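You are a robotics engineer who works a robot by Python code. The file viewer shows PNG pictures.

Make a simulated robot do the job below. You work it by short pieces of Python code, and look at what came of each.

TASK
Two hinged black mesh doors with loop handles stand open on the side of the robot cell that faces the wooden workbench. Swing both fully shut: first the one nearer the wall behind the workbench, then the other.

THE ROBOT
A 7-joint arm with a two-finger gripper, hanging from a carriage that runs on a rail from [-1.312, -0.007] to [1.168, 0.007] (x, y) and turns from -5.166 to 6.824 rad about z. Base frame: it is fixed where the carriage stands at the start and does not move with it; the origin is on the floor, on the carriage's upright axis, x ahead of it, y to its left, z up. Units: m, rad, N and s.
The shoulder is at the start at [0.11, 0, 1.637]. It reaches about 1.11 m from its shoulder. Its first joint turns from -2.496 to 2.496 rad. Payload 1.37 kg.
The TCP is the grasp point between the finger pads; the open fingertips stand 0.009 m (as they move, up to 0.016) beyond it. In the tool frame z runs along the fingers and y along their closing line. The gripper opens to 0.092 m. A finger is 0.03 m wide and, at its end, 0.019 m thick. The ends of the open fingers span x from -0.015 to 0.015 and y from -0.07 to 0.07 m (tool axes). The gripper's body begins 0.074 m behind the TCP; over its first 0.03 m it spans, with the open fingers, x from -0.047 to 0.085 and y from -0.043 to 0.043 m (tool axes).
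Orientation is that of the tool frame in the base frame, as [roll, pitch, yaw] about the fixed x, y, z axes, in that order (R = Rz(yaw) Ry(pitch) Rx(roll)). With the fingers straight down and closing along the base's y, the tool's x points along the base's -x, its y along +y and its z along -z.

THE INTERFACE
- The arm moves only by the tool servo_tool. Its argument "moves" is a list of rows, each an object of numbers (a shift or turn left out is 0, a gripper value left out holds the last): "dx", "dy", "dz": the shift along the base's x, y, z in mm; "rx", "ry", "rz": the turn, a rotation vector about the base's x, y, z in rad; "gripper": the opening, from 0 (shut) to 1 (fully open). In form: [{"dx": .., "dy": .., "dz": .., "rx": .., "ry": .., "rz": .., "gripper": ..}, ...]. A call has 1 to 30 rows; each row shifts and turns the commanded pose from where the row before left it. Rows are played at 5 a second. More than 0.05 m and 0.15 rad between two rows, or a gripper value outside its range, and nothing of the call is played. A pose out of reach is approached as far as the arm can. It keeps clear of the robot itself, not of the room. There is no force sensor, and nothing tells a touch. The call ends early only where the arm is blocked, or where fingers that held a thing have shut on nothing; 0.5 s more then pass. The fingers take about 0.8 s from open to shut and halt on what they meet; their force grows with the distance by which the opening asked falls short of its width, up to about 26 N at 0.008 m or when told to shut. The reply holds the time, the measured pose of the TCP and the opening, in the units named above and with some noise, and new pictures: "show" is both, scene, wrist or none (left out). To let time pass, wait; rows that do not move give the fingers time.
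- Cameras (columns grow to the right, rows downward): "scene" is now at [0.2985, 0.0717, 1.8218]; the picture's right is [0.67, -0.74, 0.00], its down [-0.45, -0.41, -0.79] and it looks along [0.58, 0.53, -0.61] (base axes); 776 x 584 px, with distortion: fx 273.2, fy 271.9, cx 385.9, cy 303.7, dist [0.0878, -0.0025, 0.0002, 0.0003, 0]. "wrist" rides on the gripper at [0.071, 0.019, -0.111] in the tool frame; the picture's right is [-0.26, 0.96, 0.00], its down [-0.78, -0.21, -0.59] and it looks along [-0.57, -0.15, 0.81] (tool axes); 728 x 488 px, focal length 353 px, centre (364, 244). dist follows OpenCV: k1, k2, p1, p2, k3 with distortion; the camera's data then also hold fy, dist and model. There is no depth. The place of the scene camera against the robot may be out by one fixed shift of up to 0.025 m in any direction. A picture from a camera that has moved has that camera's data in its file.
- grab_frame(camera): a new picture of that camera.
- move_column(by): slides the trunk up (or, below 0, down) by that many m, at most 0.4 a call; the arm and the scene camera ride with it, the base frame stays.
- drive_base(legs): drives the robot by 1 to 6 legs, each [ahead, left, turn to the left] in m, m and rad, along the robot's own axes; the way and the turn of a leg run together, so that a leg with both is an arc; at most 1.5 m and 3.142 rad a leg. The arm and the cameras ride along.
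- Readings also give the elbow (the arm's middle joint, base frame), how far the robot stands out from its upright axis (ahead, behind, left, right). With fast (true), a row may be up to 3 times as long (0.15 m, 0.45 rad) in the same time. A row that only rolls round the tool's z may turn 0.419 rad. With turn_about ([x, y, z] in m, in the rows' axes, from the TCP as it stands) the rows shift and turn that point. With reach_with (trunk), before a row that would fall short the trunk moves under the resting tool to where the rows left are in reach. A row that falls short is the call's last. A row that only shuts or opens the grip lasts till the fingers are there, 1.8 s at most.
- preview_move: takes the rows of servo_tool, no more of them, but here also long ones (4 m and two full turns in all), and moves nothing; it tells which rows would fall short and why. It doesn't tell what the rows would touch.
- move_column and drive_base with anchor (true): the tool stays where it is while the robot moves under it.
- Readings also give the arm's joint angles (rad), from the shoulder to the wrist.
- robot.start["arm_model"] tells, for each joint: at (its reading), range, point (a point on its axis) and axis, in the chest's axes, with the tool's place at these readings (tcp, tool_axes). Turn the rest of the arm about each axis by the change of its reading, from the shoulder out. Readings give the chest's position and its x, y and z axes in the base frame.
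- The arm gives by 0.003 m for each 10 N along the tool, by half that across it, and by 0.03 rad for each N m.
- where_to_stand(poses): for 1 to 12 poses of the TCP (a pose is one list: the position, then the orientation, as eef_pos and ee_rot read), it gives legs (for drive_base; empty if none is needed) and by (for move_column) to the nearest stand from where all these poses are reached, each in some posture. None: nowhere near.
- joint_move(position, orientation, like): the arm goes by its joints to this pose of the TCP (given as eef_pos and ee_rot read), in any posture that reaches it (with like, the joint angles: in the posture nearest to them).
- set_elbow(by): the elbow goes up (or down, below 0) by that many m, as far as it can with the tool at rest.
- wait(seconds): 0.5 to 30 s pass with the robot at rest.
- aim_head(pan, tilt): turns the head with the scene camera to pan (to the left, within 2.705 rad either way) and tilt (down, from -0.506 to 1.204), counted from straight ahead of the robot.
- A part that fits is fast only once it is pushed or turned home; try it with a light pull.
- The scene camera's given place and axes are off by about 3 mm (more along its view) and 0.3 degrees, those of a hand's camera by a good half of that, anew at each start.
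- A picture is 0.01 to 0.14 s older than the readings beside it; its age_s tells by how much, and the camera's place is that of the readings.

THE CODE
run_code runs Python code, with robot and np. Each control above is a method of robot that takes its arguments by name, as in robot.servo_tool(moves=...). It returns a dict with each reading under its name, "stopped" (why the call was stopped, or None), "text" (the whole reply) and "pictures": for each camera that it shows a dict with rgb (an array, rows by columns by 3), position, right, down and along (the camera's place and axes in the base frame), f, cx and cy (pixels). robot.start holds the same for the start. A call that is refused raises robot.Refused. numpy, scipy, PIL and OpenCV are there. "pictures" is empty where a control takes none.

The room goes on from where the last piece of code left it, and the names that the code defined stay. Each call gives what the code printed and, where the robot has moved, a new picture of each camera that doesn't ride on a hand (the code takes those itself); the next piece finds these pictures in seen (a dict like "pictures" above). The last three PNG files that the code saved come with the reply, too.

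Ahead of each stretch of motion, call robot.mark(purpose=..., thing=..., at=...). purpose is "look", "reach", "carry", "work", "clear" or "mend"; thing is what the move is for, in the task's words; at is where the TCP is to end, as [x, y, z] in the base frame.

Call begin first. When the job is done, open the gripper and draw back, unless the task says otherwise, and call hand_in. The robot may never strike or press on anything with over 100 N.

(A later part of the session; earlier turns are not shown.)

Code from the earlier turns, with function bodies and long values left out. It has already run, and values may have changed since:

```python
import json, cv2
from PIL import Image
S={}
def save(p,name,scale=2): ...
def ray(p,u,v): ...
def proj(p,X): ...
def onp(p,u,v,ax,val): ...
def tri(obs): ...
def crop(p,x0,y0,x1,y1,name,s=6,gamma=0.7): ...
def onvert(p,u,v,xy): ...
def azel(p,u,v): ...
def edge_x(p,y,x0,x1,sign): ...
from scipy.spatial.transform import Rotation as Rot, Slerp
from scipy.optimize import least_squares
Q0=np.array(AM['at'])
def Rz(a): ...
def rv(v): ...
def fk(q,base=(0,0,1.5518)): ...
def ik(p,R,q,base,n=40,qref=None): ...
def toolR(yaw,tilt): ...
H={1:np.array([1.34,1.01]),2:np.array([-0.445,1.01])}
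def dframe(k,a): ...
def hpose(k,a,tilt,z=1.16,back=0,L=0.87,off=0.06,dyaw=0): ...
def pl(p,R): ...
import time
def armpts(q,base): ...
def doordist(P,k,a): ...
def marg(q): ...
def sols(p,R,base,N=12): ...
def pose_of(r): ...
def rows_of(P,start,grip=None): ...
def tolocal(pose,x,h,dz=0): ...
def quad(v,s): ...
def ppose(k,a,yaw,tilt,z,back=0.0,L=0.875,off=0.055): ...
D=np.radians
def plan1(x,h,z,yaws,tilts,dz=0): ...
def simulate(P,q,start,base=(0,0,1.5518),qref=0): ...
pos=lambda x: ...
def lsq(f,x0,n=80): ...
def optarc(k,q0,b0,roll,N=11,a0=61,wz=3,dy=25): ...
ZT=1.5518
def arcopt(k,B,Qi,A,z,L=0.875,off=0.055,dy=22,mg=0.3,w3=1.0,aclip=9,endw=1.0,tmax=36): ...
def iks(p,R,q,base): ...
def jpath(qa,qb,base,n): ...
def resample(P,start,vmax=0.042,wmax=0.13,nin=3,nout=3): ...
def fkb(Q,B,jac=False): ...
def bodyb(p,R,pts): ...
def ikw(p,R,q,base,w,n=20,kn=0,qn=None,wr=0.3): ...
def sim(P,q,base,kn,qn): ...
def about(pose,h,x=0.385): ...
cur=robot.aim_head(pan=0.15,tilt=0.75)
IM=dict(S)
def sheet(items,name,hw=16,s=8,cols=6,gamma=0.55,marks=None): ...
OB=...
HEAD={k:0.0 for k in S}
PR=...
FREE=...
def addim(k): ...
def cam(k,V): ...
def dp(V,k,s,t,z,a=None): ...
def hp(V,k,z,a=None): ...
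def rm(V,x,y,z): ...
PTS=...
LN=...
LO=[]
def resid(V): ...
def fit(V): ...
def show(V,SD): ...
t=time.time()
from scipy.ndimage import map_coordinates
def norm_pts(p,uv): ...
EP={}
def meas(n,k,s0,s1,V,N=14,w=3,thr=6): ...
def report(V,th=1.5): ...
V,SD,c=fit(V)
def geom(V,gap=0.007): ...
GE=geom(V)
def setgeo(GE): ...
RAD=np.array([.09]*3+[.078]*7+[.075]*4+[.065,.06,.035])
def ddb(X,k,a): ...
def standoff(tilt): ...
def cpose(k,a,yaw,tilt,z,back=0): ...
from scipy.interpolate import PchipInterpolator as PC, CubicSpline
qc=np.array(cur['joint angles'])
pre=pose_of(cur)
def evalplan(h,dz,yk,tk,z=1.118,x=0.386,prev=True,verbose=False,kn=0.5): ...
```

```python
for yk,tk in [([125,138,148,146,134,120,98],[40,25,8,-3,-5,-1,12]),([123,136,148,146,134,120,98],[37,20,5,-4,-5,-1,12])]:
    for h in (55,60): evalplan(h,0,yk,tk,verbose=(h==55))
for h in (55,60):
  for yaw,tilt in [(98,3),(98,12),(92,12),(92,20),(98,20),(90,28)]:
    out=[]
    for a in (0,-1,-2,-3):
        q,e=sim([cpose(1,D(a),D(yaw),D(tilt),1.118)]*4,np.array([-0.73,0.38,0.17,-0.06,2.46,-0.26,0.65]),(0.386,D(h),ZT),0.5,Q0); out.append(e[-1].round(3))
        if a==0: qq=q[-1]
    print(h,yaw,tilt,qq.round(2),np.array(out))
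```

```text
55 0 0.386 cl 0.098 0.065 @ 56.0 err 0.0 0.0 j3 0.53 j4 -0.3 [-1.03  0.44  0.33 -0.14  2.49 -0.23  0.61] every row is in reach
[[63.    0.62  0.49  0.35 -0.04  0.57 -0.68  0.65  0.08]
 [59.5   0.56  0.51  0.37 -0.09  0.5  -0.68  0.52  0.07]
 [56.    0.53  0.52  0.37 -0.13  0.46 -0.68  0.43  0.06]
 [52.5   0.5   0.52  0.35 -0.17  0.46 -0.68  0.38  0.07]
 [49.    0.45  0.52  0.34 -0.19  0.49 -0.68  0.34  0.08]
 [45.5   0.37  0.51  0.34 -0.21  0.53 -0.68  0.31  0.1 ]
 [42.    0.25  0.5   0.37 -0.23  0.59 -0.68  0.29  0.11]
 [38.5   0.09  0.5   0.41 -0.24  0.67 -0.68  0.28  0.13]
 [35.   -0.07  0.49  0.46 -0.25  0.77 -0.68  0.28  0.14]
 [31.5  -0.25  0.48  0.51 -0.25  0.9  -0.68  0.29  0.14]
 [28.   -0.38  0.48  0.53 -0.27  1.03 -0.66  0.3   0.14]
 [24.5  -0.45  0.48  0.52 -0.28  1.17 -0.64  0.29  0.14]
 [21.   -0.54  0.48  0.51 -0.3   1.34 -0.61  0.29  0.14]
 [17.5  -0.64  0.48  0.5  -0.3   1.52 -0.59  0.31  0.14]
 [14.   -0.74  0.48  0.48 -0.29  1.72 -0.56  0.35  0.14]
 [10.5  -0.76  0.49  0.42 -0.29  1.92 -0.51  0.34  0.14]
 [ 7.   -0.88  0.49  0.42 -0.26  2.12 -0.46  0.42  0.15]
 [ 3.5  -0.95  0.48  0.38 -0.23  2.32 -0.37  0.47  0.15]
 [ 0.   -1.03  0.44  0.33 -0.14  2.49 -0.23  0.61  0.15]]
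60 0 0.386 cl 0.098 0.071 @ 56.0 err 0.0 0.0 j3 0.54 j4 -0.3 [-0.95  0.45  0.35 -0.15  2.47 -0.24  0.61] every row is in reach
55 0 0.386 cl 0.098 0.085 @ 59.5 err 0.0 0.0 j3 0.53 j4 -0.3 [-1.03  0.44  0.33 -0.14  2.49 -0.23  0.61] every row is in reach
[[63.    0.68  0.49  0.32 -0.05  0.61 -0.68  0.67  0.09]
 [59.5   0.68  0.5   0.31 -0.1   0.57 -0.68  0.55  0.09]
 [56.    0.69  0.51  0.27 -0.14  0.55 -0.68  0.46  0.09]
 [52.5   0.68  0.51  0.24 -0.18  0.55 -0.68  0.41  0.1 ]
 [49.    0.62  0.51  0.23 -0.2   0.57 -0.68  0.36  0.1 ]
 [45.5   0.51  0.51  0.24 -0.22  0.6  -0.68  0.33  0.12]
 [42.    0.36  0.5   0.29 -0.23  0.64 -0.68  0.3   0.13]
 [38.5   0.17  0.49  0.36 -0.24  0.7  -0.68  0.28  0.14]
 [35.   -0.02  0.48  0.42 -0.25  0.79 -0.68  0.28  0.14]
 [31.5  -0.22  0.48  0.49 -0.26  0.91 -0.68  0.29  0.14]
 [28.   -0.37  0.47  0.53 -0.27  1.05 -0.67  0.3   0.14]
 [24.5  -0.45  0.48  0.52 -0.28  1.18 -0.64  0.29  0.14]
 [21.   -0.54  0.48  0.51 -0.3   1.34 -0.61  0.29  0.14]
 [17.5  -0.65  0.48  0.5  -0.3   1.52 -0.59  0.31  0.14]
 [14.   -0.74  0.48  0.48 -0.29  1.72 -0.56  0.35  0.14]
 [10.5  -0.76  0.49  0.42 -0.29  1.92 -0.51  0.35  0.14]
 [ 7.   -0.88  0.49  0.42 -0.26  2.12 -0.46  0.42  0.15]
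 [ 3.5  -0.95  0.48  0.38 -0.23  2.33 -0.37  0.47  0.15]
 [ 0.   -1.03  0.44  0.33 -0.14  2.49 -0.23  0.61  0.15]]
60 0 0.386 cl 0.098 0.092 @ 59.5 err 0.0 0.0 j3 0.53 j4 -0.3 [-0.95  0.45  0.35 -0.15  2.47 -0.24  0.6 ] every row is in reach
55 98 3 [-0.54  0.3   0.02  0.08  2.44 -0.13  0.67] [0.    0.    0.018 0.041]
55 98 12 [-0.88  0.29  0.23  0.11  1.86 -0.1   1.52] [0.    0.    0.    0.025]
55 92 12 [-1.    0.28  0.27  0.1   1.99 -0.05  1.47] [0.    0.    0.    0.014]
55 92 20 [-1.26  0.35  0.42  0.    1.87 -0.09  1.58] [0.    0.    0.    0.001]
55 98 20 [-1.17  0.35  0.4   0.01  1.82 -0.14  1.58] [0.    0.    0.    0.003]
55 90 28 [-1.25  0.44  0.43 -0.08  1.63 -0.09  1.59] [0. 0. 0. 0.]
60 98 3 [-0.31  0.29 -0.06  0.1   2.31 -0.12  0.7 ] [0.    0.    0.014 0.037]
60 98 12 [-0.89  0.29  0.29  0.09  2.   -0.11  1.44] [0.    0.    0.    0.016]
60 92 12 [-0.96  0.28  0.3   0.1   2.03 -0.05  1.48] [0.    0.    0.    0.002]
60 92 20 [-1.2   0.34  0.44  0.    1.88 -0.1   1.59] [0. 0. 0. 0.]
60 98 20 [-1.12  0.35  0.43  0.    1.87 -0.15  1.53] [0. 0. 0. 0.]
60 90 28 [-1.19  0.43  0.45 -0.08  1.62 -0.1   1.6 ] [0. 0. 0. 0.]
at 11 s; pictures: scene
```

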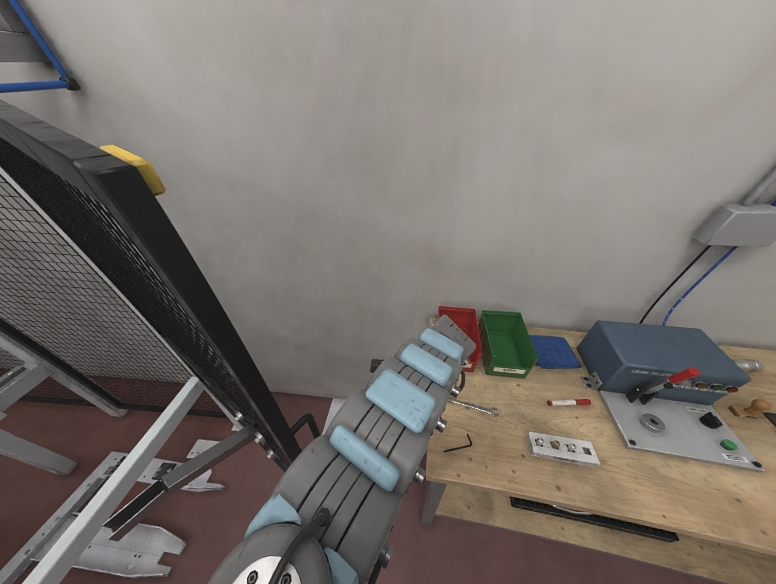

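```python
robot.mark(purpose='reach',thing='loop handle of the door nearer the wall',at=cur['eef_pos'])
cur=robot.drive_base(legs=[[0,0,float(D(59.7))]],anchor=True); print(cur['text'])
def heading(r): a=r['chest axes']; return np.arctan2(a[0][1],a[0][0])
def keep(k,p,r=None):
    IM[k]=p; addim(k)
    if k[0]!='W': HEAD[k]=heading(r)
keep('e',cur['pictures']['scene'],cur); keep('W3',robot.grab_frame(camera='wrist')['pictures']['wrist'])
print(HEAD)
def overlay(k,name,angs=None,s=2):
    c=cam(k,V); im=cv2.resize((255*(IM[k]['rgb']/255.)**0.75).astype(np.uint8),None,fx=s,fy=s,interpolation=cv2.INTER_CUBIC)
    def seg(a,b,col):
        X=a+(b-a)*np.linspace(0,1,25)[:,None]; Y=X-c['position']; X=X[(Y@c['along'])>0.4*np.linalg.norm(Y,axis=1)]
        if len(X):
            for u,v in proj(c,X): cv2.circle(im,(int((u+.5)*s),int((v+.5)*s)),1,col,-1)
    for d in (1,2):
        a=None if angs is None else angs.get(d)
        for t_ in (0,1):
            cs=[dp(V,d,s_,t_,z,a) for s_,z in ((0,V['zb']),(1,V['zb']),(1,V['zt']),(0,V['zt']))]
            for i in range(4): seg(cs[i],cs[(i+1)%4],(0,255,0))
        seg(hp(V,d,V['hl'],a),hp(V,d,V['ht'],a),(255,0,0))
    for n in ('w1','w2','sfb','sft','sbt'): seg(*LN[n](V),(0,100,255))
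    Image.fromarray(im).save(name)
overlay('e','s4.png');overlay('W3','w3.png')
```

```text
time: 19.4
eef_pos: [1.0314, 0.1043, 1.1405]
ee_rot: [3.141, -0.805, 2.091]
width: 0.0
joint angles: [1.066, 0.478, 0.162, 0.007, 0.593, -0.691, 0.808]
elbow: [0.9153, -0.0201, 1.4018]
trunk travel left (down, up): [-0.468, 0.113]
robot x, y, heading: [0.3857, 0.0004, 1.034]
stands out: [0.444, 0.14, 0.105, 0.696]
chest position: [0.3864, 0.0022, 1.5531]
chest axes: [[0.5119, 0.859, 0.0001], [-0.859, 0.5119, 0.0001], [0.0, -0.0001, 1.0]]
head pan, tilt: [0.15, 0.75]
{'a': 0.0, 'b': 0.0, 'b2': 0.0, 'c': 0.0, 'd': 0.0, 'e': np.float64(1.0333781724095152)}
at 19 s; pictures: scene, s4.png, w3.png
```

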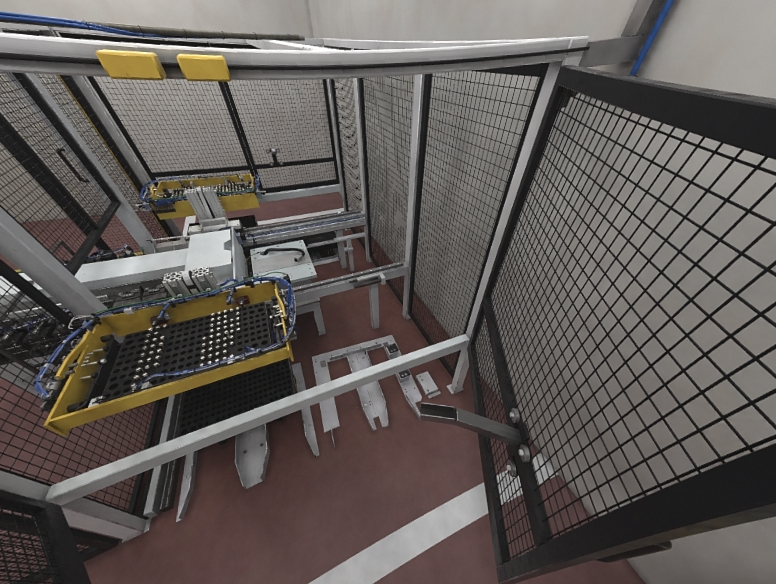

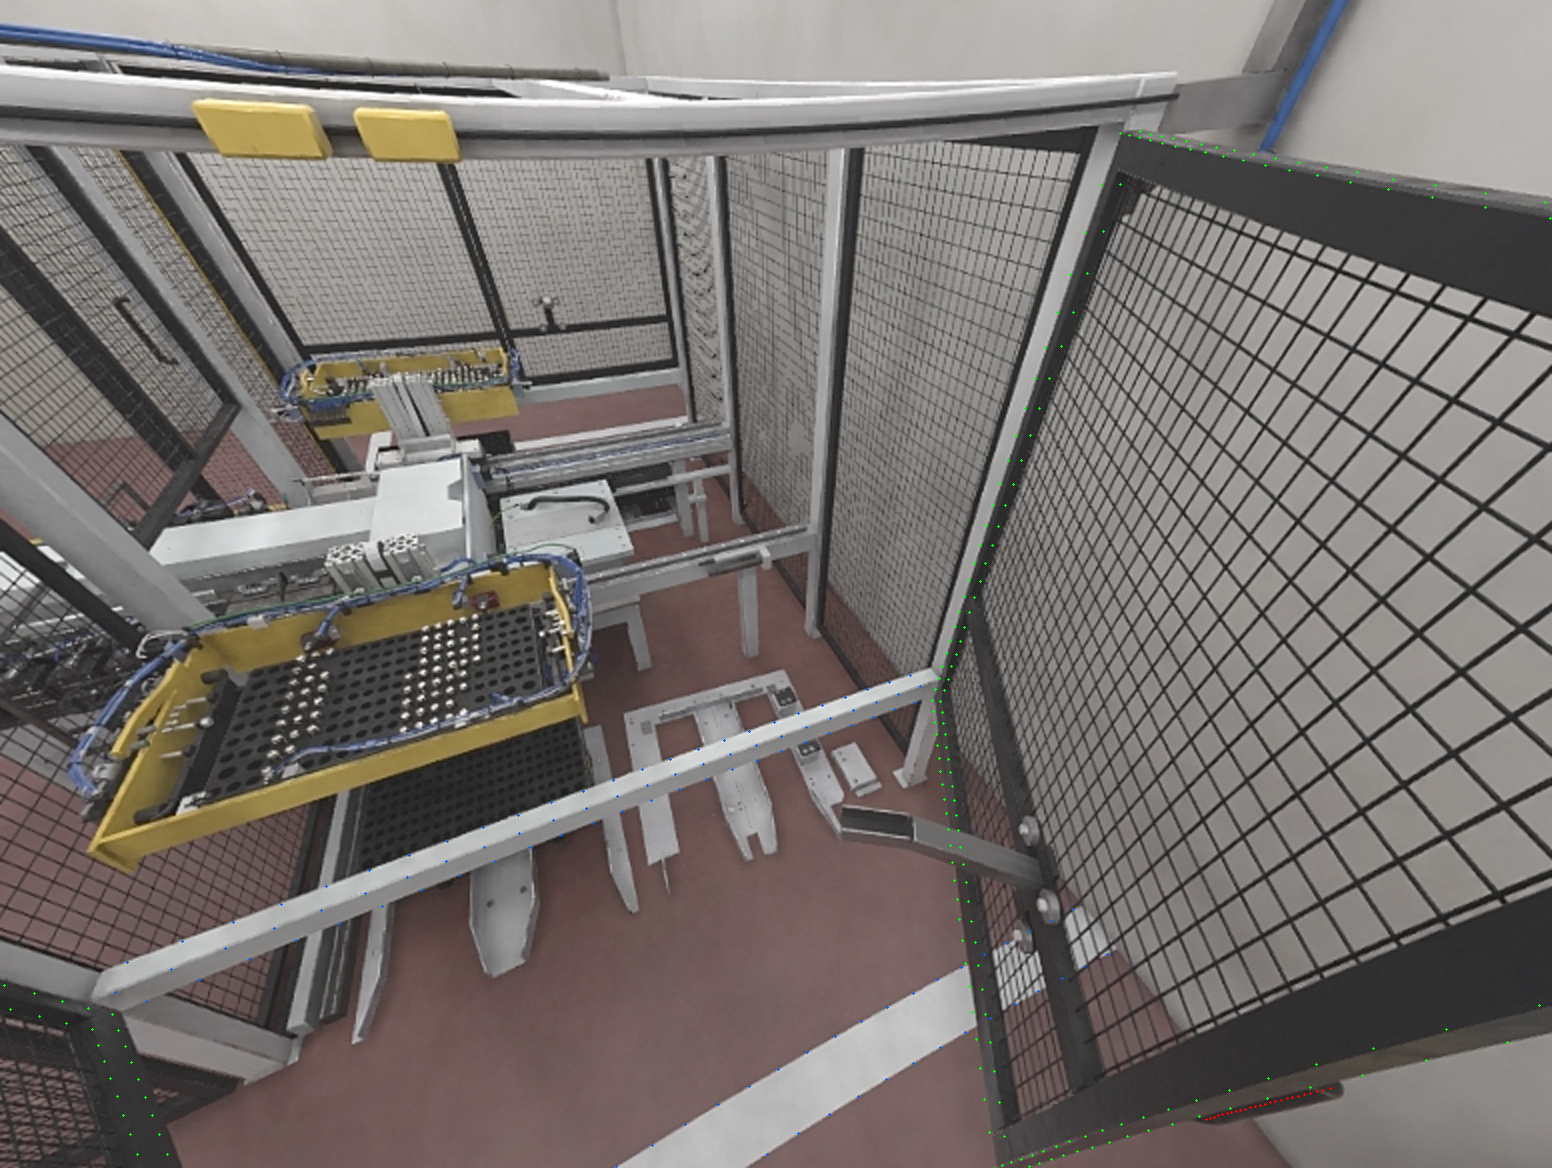

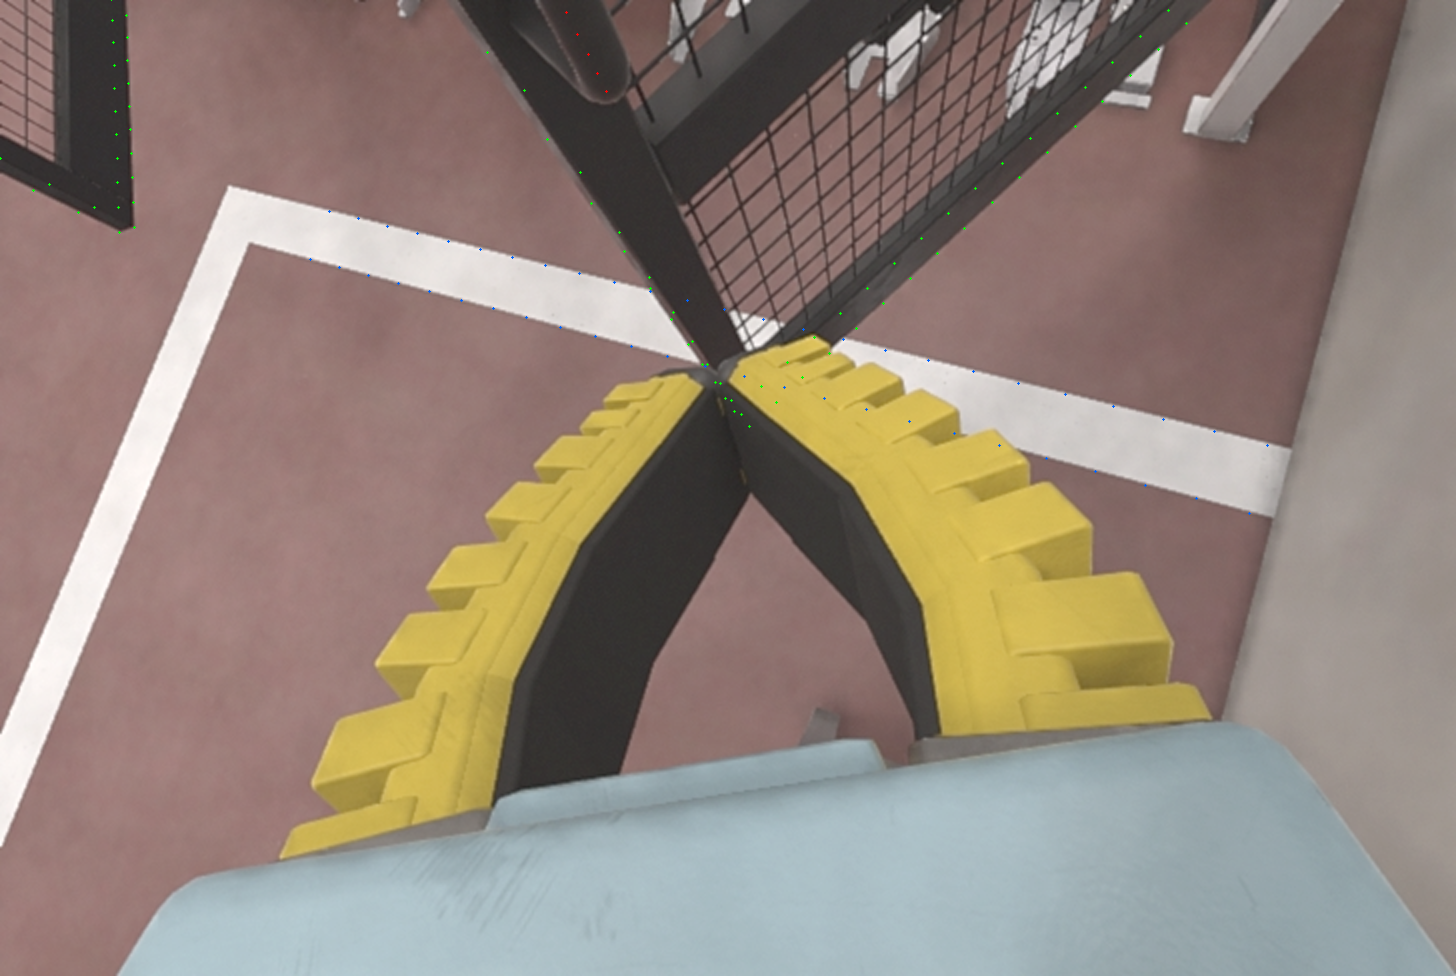

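```python
items=[('e',560,65.5,'hg1top'),('e',465,334,'sill1b'),('e',469.5,338.5,'sill1f'),('e',51,485,'sill2b'),('e',46,499,'sill2f'),('e',60,506,'hg2bot'),('e',470,350,'hg1bot'),('e',666,545,'h1top'),
('e',521,452.5,'bolt1'),('e',508,467,'bolt2'),('e',452.5,393.5,'foot1'),('e',179,520,'pl2'),
('e',95.5,50,'y2tl'),('c',534,152,'y2tl'),('a',25.5,96,'y2tl'),('e',109,77,'y2bl'),('c',531,165,'y2bl'),('a',39,117.5,'y2bl'),
('e',229,80.5,'y1br'),('c',612,166,'y1br'),('a',153.5,118,'y1br'),('e',186,79.5,'y1bl'),('c',576.5,165.5,'y1bl'),('a',111,117.5,'y1bl')]
sheet(items,'c1.png')
```

```text
at 19 s; pictures: c1.png
```

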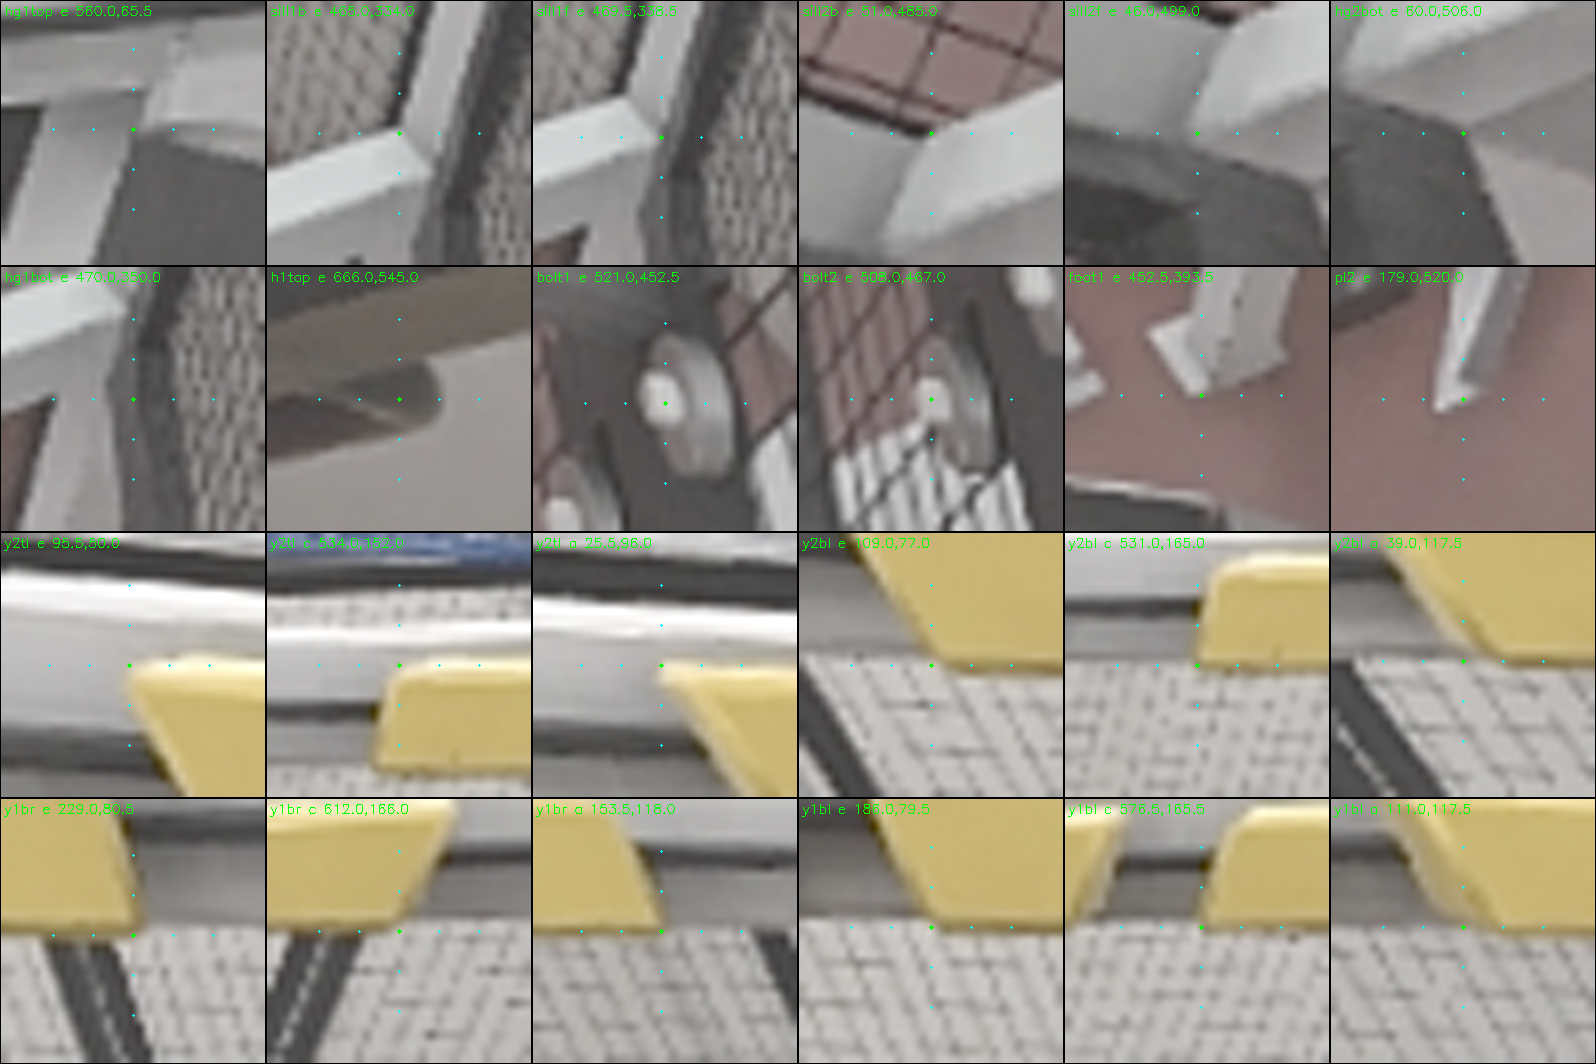

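```python
PTS+= [(lambda V:dp(V,1,0,0,V['zt']),[('e',560.2,65.4)],.8),(lambda V:dp(V,1,0,0,V['zb']),[('e',466.7,348)],1.2),(lambda V:dp(V,2,0,0,V['zb']),[('e',59.8,505.6)],.8),
 (lambda V:rm(V,V['px1'],V['yc']+V['sw'],V['sz1']),[('e',465,333.2)],.8),(lambda V:rm(V,V['px1'],V['yc'],V['sz1']),[('e',469,338.8)],.8),
 (lambda V:rm(V,V['px2'],V['yc']+V['sw'],V['sz1']),[('e',49.8,485.8)],.8),(lambda V:rm(V,V['px2'],V['yc'],V['sz1']),[('e',44.5,499.8)],1),(lambda V:hp(V,1,V['ht']),[('e',668,544.3)],1.2)]
FREE['bolt1'].append(('e',520,451.8));FREE['bolt2'].append(('e',507.7,467.2));FREE['foot1'].append(('e',451.7,393.7));FREE['pl2'].append(('e',178.3,519.5))
LN['d1hv']=lambda V:(dp(V,1,0,0,V['zb']),dp(V,1,0,0,V['zt'])); LN['d2hv']=lambda V:(dp(V,2,0,0,V['zb']),dp(V,2,0,0,V['zt']))
for a in [('d1ib','e',.03,.65),('d1ov','e',.05,.8),('d1ot','e',.55,.9),('w1','e',.25,.7),('w2','e',.35,.68),('sfb','e',.05,.95),('sft','e',.05,.95),('sbt','e',.05,.95),('d1hv','e',.05,.95),('d1hv','a',.05,.95),('d2hv','c',.05,.95),('d2hv','b',.05,.95),('d2hv','e',.02,.2),('d2ib','e',.75,.97)]: meas(*a,V)
V,SD,c=fit(V); print(); show(V,SD); print(c); report(V)
GE=geom(V); print(GE)
def tr(*obs): return tri([(cam(k,V),u,v) for k,u,v in obs])
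print('y2bl',tr(('e',110.5,77.8),('c',530.7,165.5),('a',42,118)))
print('y1bl',tr(('e',186,80.2),('c',576.3,166.2),('a',114,118.3)))
print('y1br',tr(('e',230.8,80.3),('c',611,166),('a',154.3,118.4)))
for k,u,v in [('b',343,287),('b',341,265.5)]:
    o,d=ray(cam(k,V),u,v); uu,n=dframe(2,V['a2']); c0=dp(V,2,1,1,V['zt'])
    for s in (0.01,0.02,0.03):
        t_=((c0[:2]-s*uu-o[:2])@uu)/(d[:2]@uu); X=o+t_*d; print(s,(X[:2]-c0[:2])@n,X[2])
o,d=ray(cam('b',V),354,241);X=o+d*(V['zt']-o[2])/d[2];print('far top',(X[:2]-c0[:2])@n,(X[:2]-c0[:2])@uu)
print('top rail/post corner',tr(('e',561.5,61.3),('a',384.3,108)), tr(('e',587.5,37),('a',393,96)),tr(('b',391,149),('c',317,147)))
```

```text
d1ib e 11 1.19 | d1ov e 10 0.35 | d1ot e 11 -2.98 | w1 e 12 0.12 | w2 e 9 -0.14 | sfb e 14 -0.23 | sft e 14 -0.23 | sbt e 14 -0.37 | d1hv e 14 0.49 | d1hv a 14 -0.43 | d2hv c 14 -0.1 | d2hv b 14 0.22 | d2hv e 10 2.63 | 
srx=0.0042(0.7)  sry=-0.0043(1.4)  srz=0.0058(1.0)  sx=-0.0003(1.5)  sy=-0.0025(1.4)  sz=0.0064(4.8)  scx=0.0014(1.0)  scy=0.0005(2.7)  scz=-0.0010(2.4)  wrx=0.0013(1.3)  wry=0.0019(1.2)  wrz=-0.0001(1.6)  wx=0.0020(2.0)  wy=-0.0007(1.3)  wz=0.0037(2.7)  x1=1.3228(4.1)  y1=1.0158(4.8)  a1=1.0567(2.3)  x2=-0.4182(3.6)  y2=1.0120(3.5)  a2=1.0405(2.1)  W=0.8988(5.4)  dW=-0.0104(6.3)  T=0.0230(0.5)  zb=0.5653(2.2)  zt=1.7492(3.3)  hs=0.0130(0.9)  dhs=0.0009(1.4)  ho=0.0442(1.0)  hl=1.0825(3.1)  ht=1.2596(3.6)  wy1=0.5289(1.7)  wy2=0.4125(1.7)  sl=0.0070(1.6)  wx1=-0.5879(3.8)  wx2=-0.4701(3.3)  yc=1.0391(4.0)  sw=0.0476(1.1)  sz0=0.5227(6.0)  sz1=0.5929(5.7)  xw=1.6300(1000.0)  px1=1.3655(5.0)  px2=-0.4416(5.0)
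52.261501915642555
7 b 379.5 270 [-1.9  0.4]
9 W2 60.5 114 [-2.2 -0.1]
19 d 198.5 377.6 [ 1.9 -0.7]
28 b 562 566.5 [-2.   0.4]
29 e 560.2 65.4 [-0.3  2.2]
d1ot e -0.95
{1: {'piv': array([1.3673, 1.0022]), 'h0': array([0.9457, 0.2114]), 'h1': array([0.4716, 0.9742]), 'L': np.float64(0.8959101866543774), 'off': np.float64(0.021754843131382217), 'a0': np.float64(1.0567052375574983), 'a1': np.float64(0.006995973040017949), 'rel': (np.float64(-0.01001879643533772), np.float64(0.0454756275120854))}, 2: {'piv': array([-0.4472,  1.0078]), 'h0': array([-0.0338,  0.2235]), 'h1': array([0.4387, 0.9739]), 'L': np.float64(0.8856433479875359), 'off': np.float64(0.040036604101739266), 'a0': np.float64(1.0404931444273406), 'a1': np.float64(-0.006995973040017949), 'rel': (np.float64(-0.011030040762329914), np.float64(0.0271938665417284))}}
y2bl (array([0.3606, 0.9991, 1.7596]), [array([0.6, 1.5]), array([ 0.2, -0.1]), array([-0.8, -1. ])])
y1bl (array([0.4611, 0.9998, 1.7593]), [array([0.7, 1.5]), array([ 0.1, -0.5]), array([-0.3, -0.5])])
y1br (array([0.5286, 0.9926, 1.7601]), [array([-0.4,  1.8]), array([ 1.1, -0.5]), array([-0.4, -0.8])])
0.01 0.009632358122076601 1.7273378454815422
0.02 0.012504506222115915 1.721968674506085
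0.03 0.015376654322155223 1.7165995035306276
0.01 0.009442608705023486 1.7479035432766998
0.02 0.01230571786543481 1.743514043826273
0.03 0.015168827025846125 1.7391245443758465
far top 0.01040605411689134 -0.07040742537059101
top rail/post corner (array([1.1427, 0.8474, 1.7736]), [array([0.3, 0.6]), array([-0.3, -0.3])]) (array([0.7851, 0.4959, 1.814 ]), [array([1.5, 0.8]), array([-0.6, -0.3])]) (array([-0.5277,  1.0533,  1.7927]), [array([-0. ,  0.3]), array([-0.1, -0.3])])
at 19 s; pictures: none, as the robot has not moved
```

```python
def mkgeo(k,h0,h1,a0,sl=0.005):
    s=1 if k==1 else -1; R2=Rz(s*a0*-1+sl)[:2,:2]; piv=np.linalg.solve(np.eye(2)-R2,np.array(h1)-R2@h0); u,n=dframe(k,a0)
    return dict(piv=piv,h0=np.array(h0),h1=np.array(h1),L=(h0-piv)@u,off=(h0-piv)@n,a0=a0,a1=s*sl)
GE={1:mkgeo(1,hp(V,1,0)[:2],(0.467,0.968),V['a1']),2:mkgeo(2,hp(V,2,0)[:2],(0.434,0.968),V['a2'])}
for k in (1,2):
    g=GE[k]
    for a in (0.005,-0.005):
        u,n=dframe(k,a); print(k,a,g['piv'],g['piv']+g['L']*u+g['off']*n)
GE[1]['a1']=-0.005; GE[2]['a1']=0.005
setgeo(GE)
KN=[0,10,20,32,45,55,63]; YK=CubicSpline(KN,[123,136,148,146,134,120,98][::-1]); TK=CubicSpline(KN,[39,22,6,-4,-5,-1,12][::-1]); ZP=1.118
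def P1(a,back=0,z=None): return cpose(1,D(a),D(YK(a)),D(TK(a)),ZP if z is None else z,back)
a0=np.degrees(GE[1]['a0'])
BASE=lambda r:(r['chest position'][0],heading(r),r['chest position'][2])
PB=resample([P1(a0+0.5)],pose_of(cur),vmax=0.03,nin=2,nout=3)
print(len(PB),PB[-1][0])
tx=robot.preview_move(moves=rows_of(PB+[P1(a) for a in np.linspace(a0,-1.2,22)],pose_of(cur)))['text'];print(tx)
if tx.startswith('every'):
    robot.mark(purpose='reach',thing='loop handle of the door nearer the wall',at=[float(v) for v in PB[-1][0]])
    cur=robot.servo_tool(moves=rows_of(PB,pose_of(cur)),show='wrist'); print(cur['text']); CMD=PB[-1]
    print('err',pose_of(cur)[0]-CMD[0],Rot.from_matrix(pose_of(cur)[1]@CMD[1].T).as_rotvec())
    keep('W4',cur['pictures']['wrist']); overlay('W4','w4.png')
```

```text
1 0.005 [1.3582 1.0021] [0.467 0.968]
1 -0.005 [1.3582 1.0021] [0.4667 0.9769]
2 0.005 [-0.4459  1.0017] [0.4336 0.9592]
2 -0.005 [-0.4459  1.0017] [0.434 0.968]
6 [0.9693 0.185  1.118 ]
every row is in reach
time: 21.1
eef_pos: [0.9702, 0.1832, 1.1174]
ee_rot: [-3.136, -0.961, 2.196]
width: 0.0
joint angles: [1.096, 0.546, 0.08, -0.157, 0.574, -0.597, 0.613]
elbow: [0.9285, 0.0185, 1.4238]
joints allow a turn about the tool's z of: [2.269, -4.014]
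trunk travel left (down, up): [-0.468, 0.113]
robot x, y, heading: [0.3857, 0.0005, 1.034]
stands out: [0.483, 0.14, 0.104, 0.641]
chest position: [0.3856, 0.0018, 1.55]
chest axes: [[0.5121, 0.8589, 0.0], [-0.8589, 0.5121, 0.0], [0.0, 0.0, 1.0]]
head pan, tilt: [0.15, 0.75]
err [ 0.0009 -0.0018 -0.0006] [-0.007  -0.0011 -0.0003]
at 21 s; pictures: scene, w4.png
```

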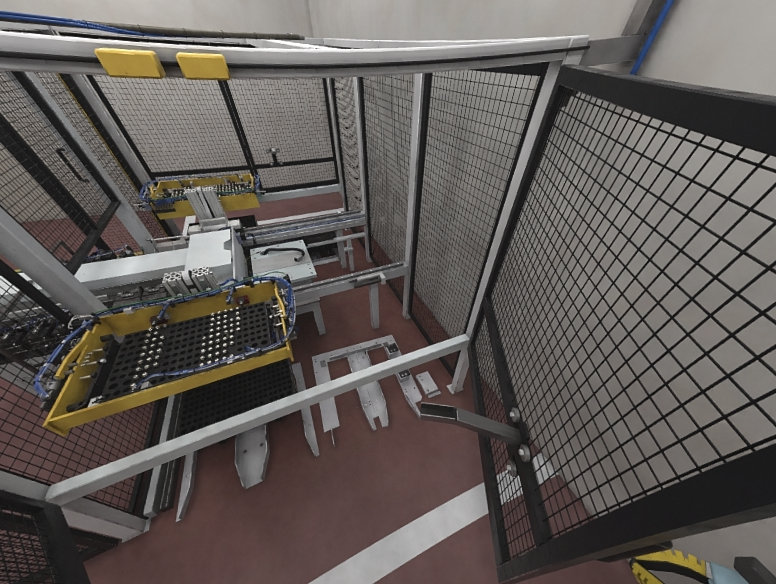

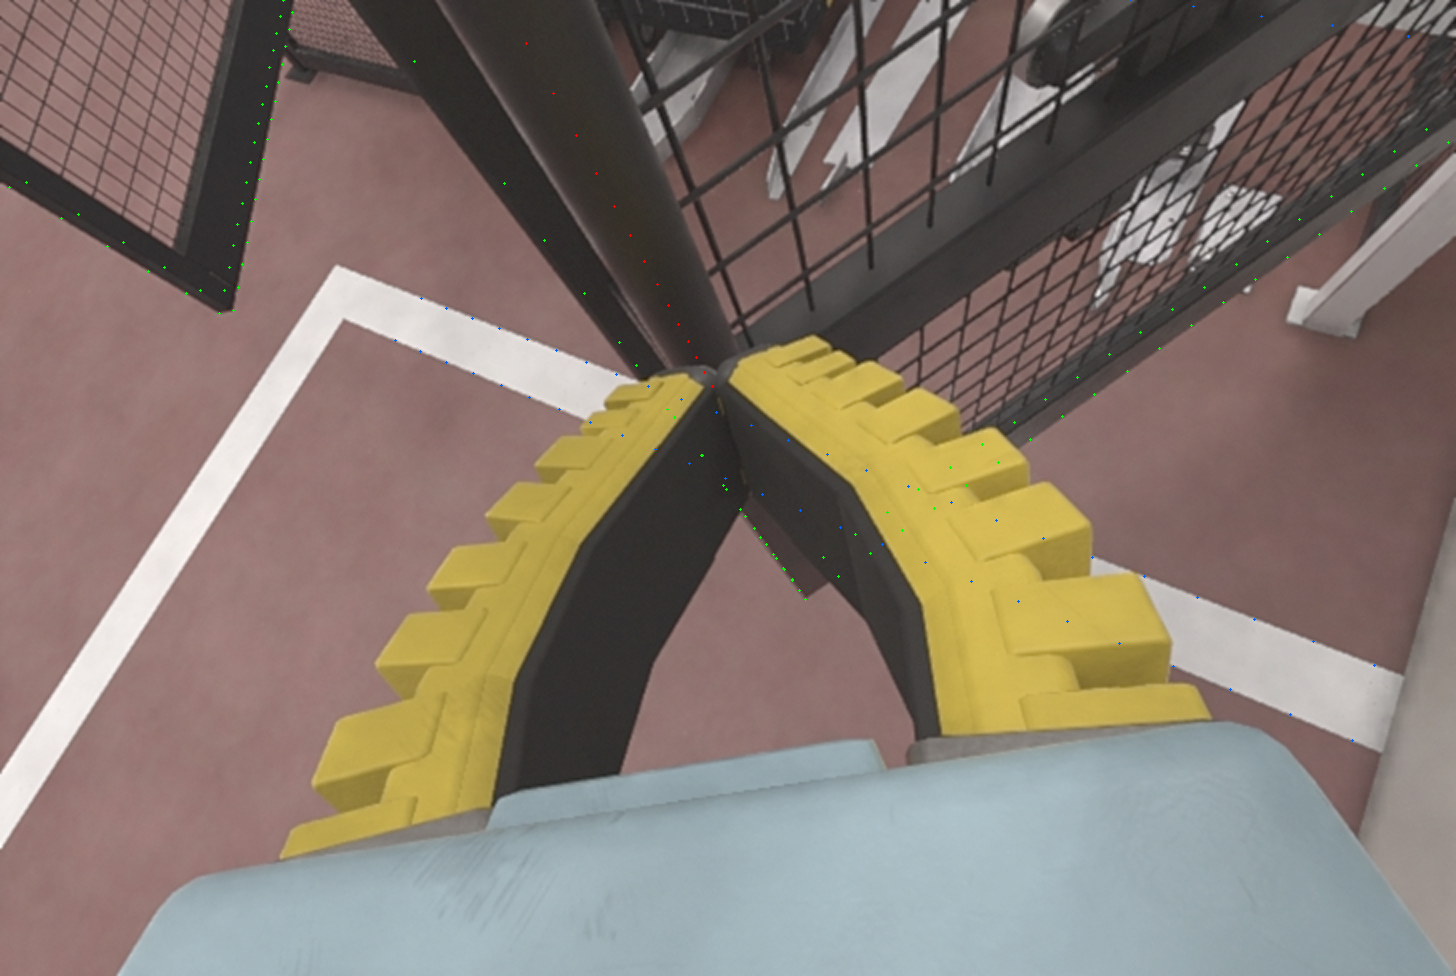

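```python
vs=np.r_[8,11,17,24,31,37,42,[44]*10,np.linspace(42,6,13)]
A=(a0+0.5)+(2.0-(a0+0.5))*np.cumsum(vs)/vs.sum()
PC_=[P1(a) for a in A]
qc=np.array(cur['joint angles']); ok=True
for qn in (qc,Q0):
    qs,es=sim(PC_,qc,BASE(cur),0.5,qn); c=ddb(bodyb(*fkb(qs,BASE(cur))),1,D(A))
    print(es.max().round(4),c[:,:15].min().round(3),c[:,15:].min(0).round(3),np.abs(np.diff(qs,axis=0)).max(0).round(2)); print(qs[::4].round(2)); ok&=c[:,:15].min()>0.05
    print('door2',ddb(bodyb(*fkb(qs,BASE(cur))),2,GE[2]['a0']).min())
rows=rows_of(PC_,CMD)
tx=robot.preview_move(moves=rows)['text'];print(tx,max(np.hypot(r['dx'],r['dy']) for r in rows),max(np.linalg.norm([r['rx'],r['ry'],r['rz']]) for r in rows))
if ok and tx.startswith('every'):
    robot.mark(purpose='work',thing='the door nearer the wall',at=[float(v) for v in PC_[-1][0]])
    cur=robot.servo_tool(moves=rows,show='wrist'); print(cur['text']); CMD=PC_[-1]
    print('err',pose_of(cur)[0]-CMD[0],Rot.from_matrix(pose_of(cur)[1]@CMD[1].T).as_rotvec())
    keep('W5',cur['pictures']['wrist']); save(IM['W5'],'w5.png')
```

```text
0.0001 0.113 [0.098 0.098] [0.17 0.09 0.11 0.06 0.23 0.06 0.17]
[[ 1.1   0.55  0.08 -0.16  0.58 -0.6   0.59]
 [ 1.08  0.54  0.04 -0.19  0.62 -0.63  0.49]
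 [ 0.98  0.51 -0.05 -0.24  0.76 -0.64  0.39]
 [ 0.89  0.5  -0.2  -0.3   1.15 -0.58  0.3 ]
 [ 0.97  0.46 -0.46 -0.27  1.7  -0.49  0.33]
 [ 1.21  0.2  -0.57 -0.07  1.06 -0.3   0.85]
 [ 0.69  0.2  -0.49  0.06  1.14 -0.21  1.06]
 [ 0.36  0.25 -0.4   0.07  1.38 -0.12  1.1 ]]
door2 0.3462972353065066
0.0001 0.08 [0.098 0.098] [0.16 0.03 0.1  0.04 0.13 0.05 0.04]
[[ 0.89  0.53  0.23 -0.13  0.53 -0.63  0.57]
 [ 0.74  0.52  0.28 -0.15  0.53 -0.68  0.46]
 [ 0.56  0.51  0.25 -0.22  0.6  -0.68  0.33]
 [-0.01  0.48  0.44 -0.25  0.84 -0.68  0.28]
 [-0.45  0.48  0.53 -0.29  1.28 -0.63  0.31]
 [-0.69  0.49  0.48 -0.29  1.78 -0.54  0.36]
 [-0.87  0.48  0.44 -0.25  2.17 -0.43  0.46]
 [-1.    0.46  0.42 -0.19  2.36 -0.33  0.58]]
door2 0.2634859350384769
every row is in reach 44.69510085315197 0.10298055446554275
time: 27.5
eef_pos: [0.4726, 0.9172, 1.1166]
ee_rot: [-3.128, -1.425, 1.794]
width: 0.0
joint angles: [0.332, 0.267, -0.396, 0.058, 1.531, -0.11, 0.998]
elbow: [0.5295, 0.4564, 1.2197]
joints allow a turn about the tool's z of: [2.793, -4.712]
trunk travel left (down, up): [-0.468, 0.113]
robot x, y, heading: [0.3857, 0.0005, 1.034]
stands out: [0.852, 0.14, 0.414, 0.111]
chest position: [0.3847, 0.0005, 1.5512]
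chest axes: [[0.5121, 0.8589, -0.0001], [-0.8589, 0.5121, 0.0], [0.0, 0.0001, 1.0]]
head pan, tilt: [0.15, 0.75]
err [-0.0016  0.0003 -0.0014] [0.0003 0.0021 0.0041]
at 27 s; pictures: scene, w5.png
```

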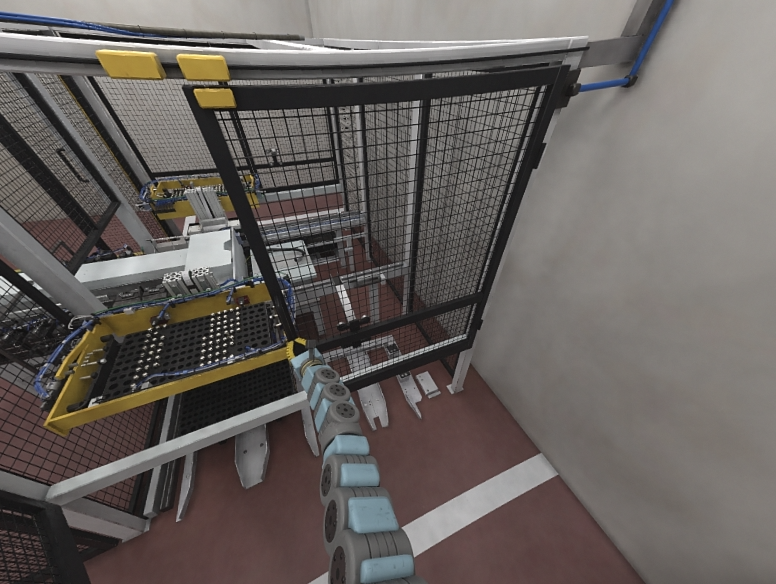

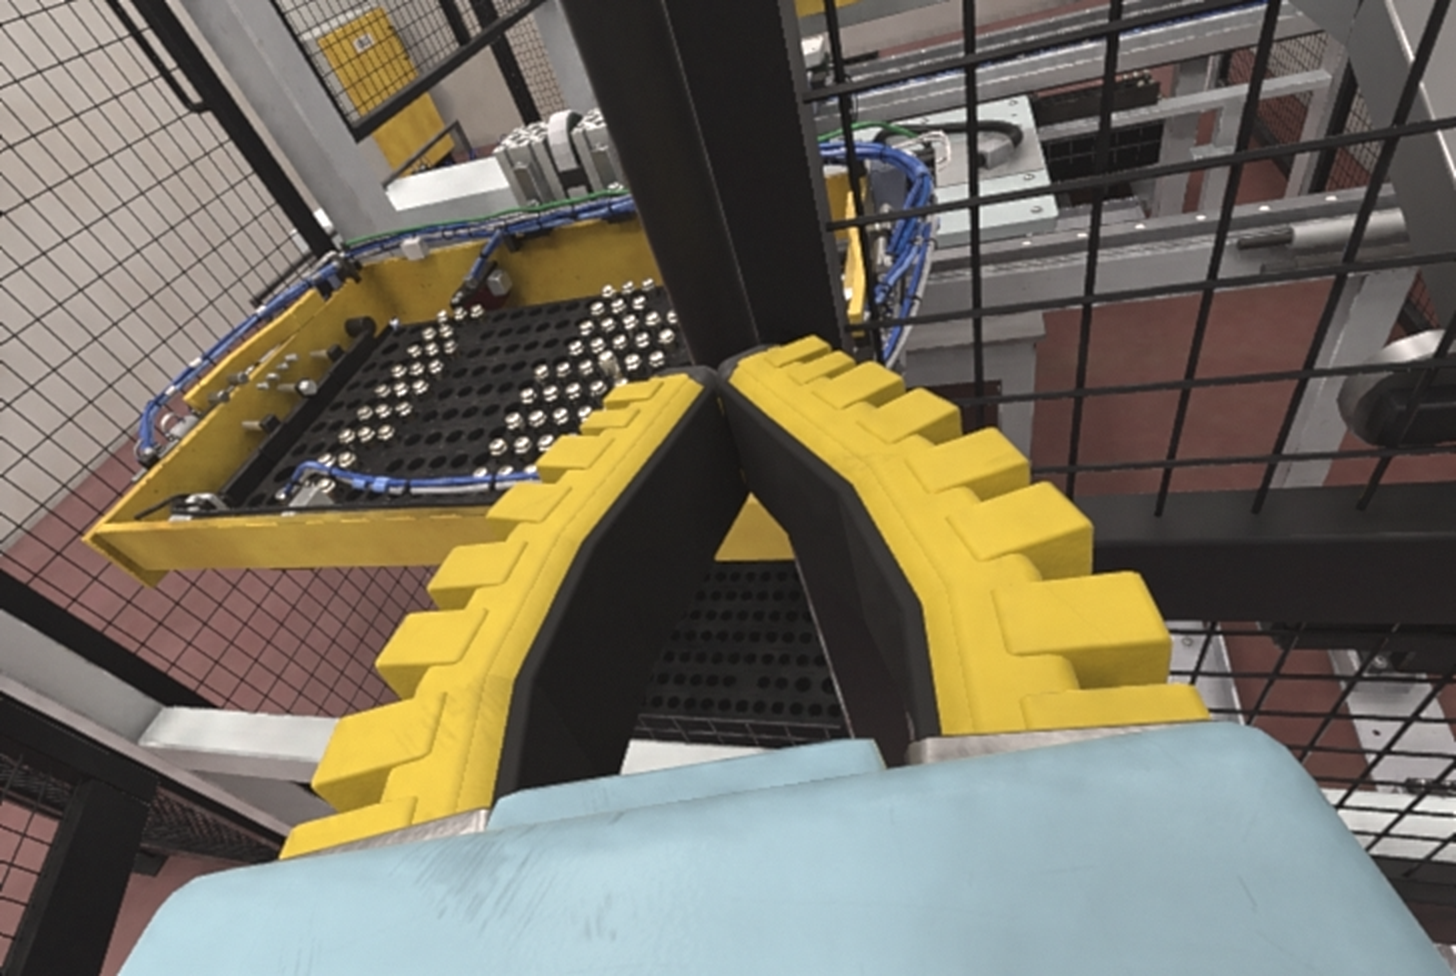

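```python
keep('f',seen['scene'],cur)
def ddp(k,a,du,dn,z):  # point on door k at angle a, relative to its handle bar
    u,n=dframe(k,a); g=GE[k]; return np.r_[g['piv']+(g['L']+du)*u+(g['off']+dn)*n,z]
def edgepts(k,a,b,N=20,w=4,sign=0):
    c=cam(k,V); g=IM[k]['rgb'].astype(float).mean(2); out=[]
    for s in np.linspace(0,1,N):
        p0,p1=proj(c,[a+(b-a)*s,a+(b-a)*(s+.002)]); t_=(p1-p0)/np.linalg.norm(p1-p0); nn=np.array([-t_[1],t_[0]])
        if nn[1]<0: nn=-nn
        d=np.arange(-w-1.5,w+1.6,.25); P_=p0+d[:,None,None]*nn+np.arange(-1,2)[None,:,None]*t_
        pr=map_coordinates(g,[P_[...,1],P_[...,0]],order=1).mean(1); gr=pr[4:]-pr[:-4]; dd=d[2:-2]
        gr=gr*sign if sign else np.abs(gr); i=np.argmax(gr[4:-4])+4
        ww=np.clip(gr[i-4:i+5],1e-6,None)**2; out.append(p0+(ww*dd[i-4:i+5]).sum()/ww.sum()*nn)
    return np.array(out)
def bottom(k,d,a,u0=-0.2,u1=-0.8):
    E=edgepts(k,ddp(d,a,u0,-0.044,V['zb']),ddp(d,a,u1,-0.044,V['zb']),sign=1,w=3)
    X=np.array([onp(cam(k,V),u,v,2,V['zb']) for u,v in E])
    o=least_squares(lambda c:X[:,1]-c[0]-c[1]*(X[:,0]-0.45),[1,0],loss='soft_l1',f_scale=0.001)
    return o.x,np.abs(o.fun).mean()
print('outer face y at x=.45, slope',bottom('f',1,D(2)))
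crop(IM['f'],80,30,300,130,'c1.png',6); crop(IM['f'],260,310,500,430,'c2.png',6); crop(IM['f'],500,25,620,180,'c3.png',6)
```

```text
outer face y at x=.45, slope (array([1.0055, 0.0061]), np.float64(0.003564614214876578))
at 27 s; pictures: c1.png, c2.png, c3.png
```

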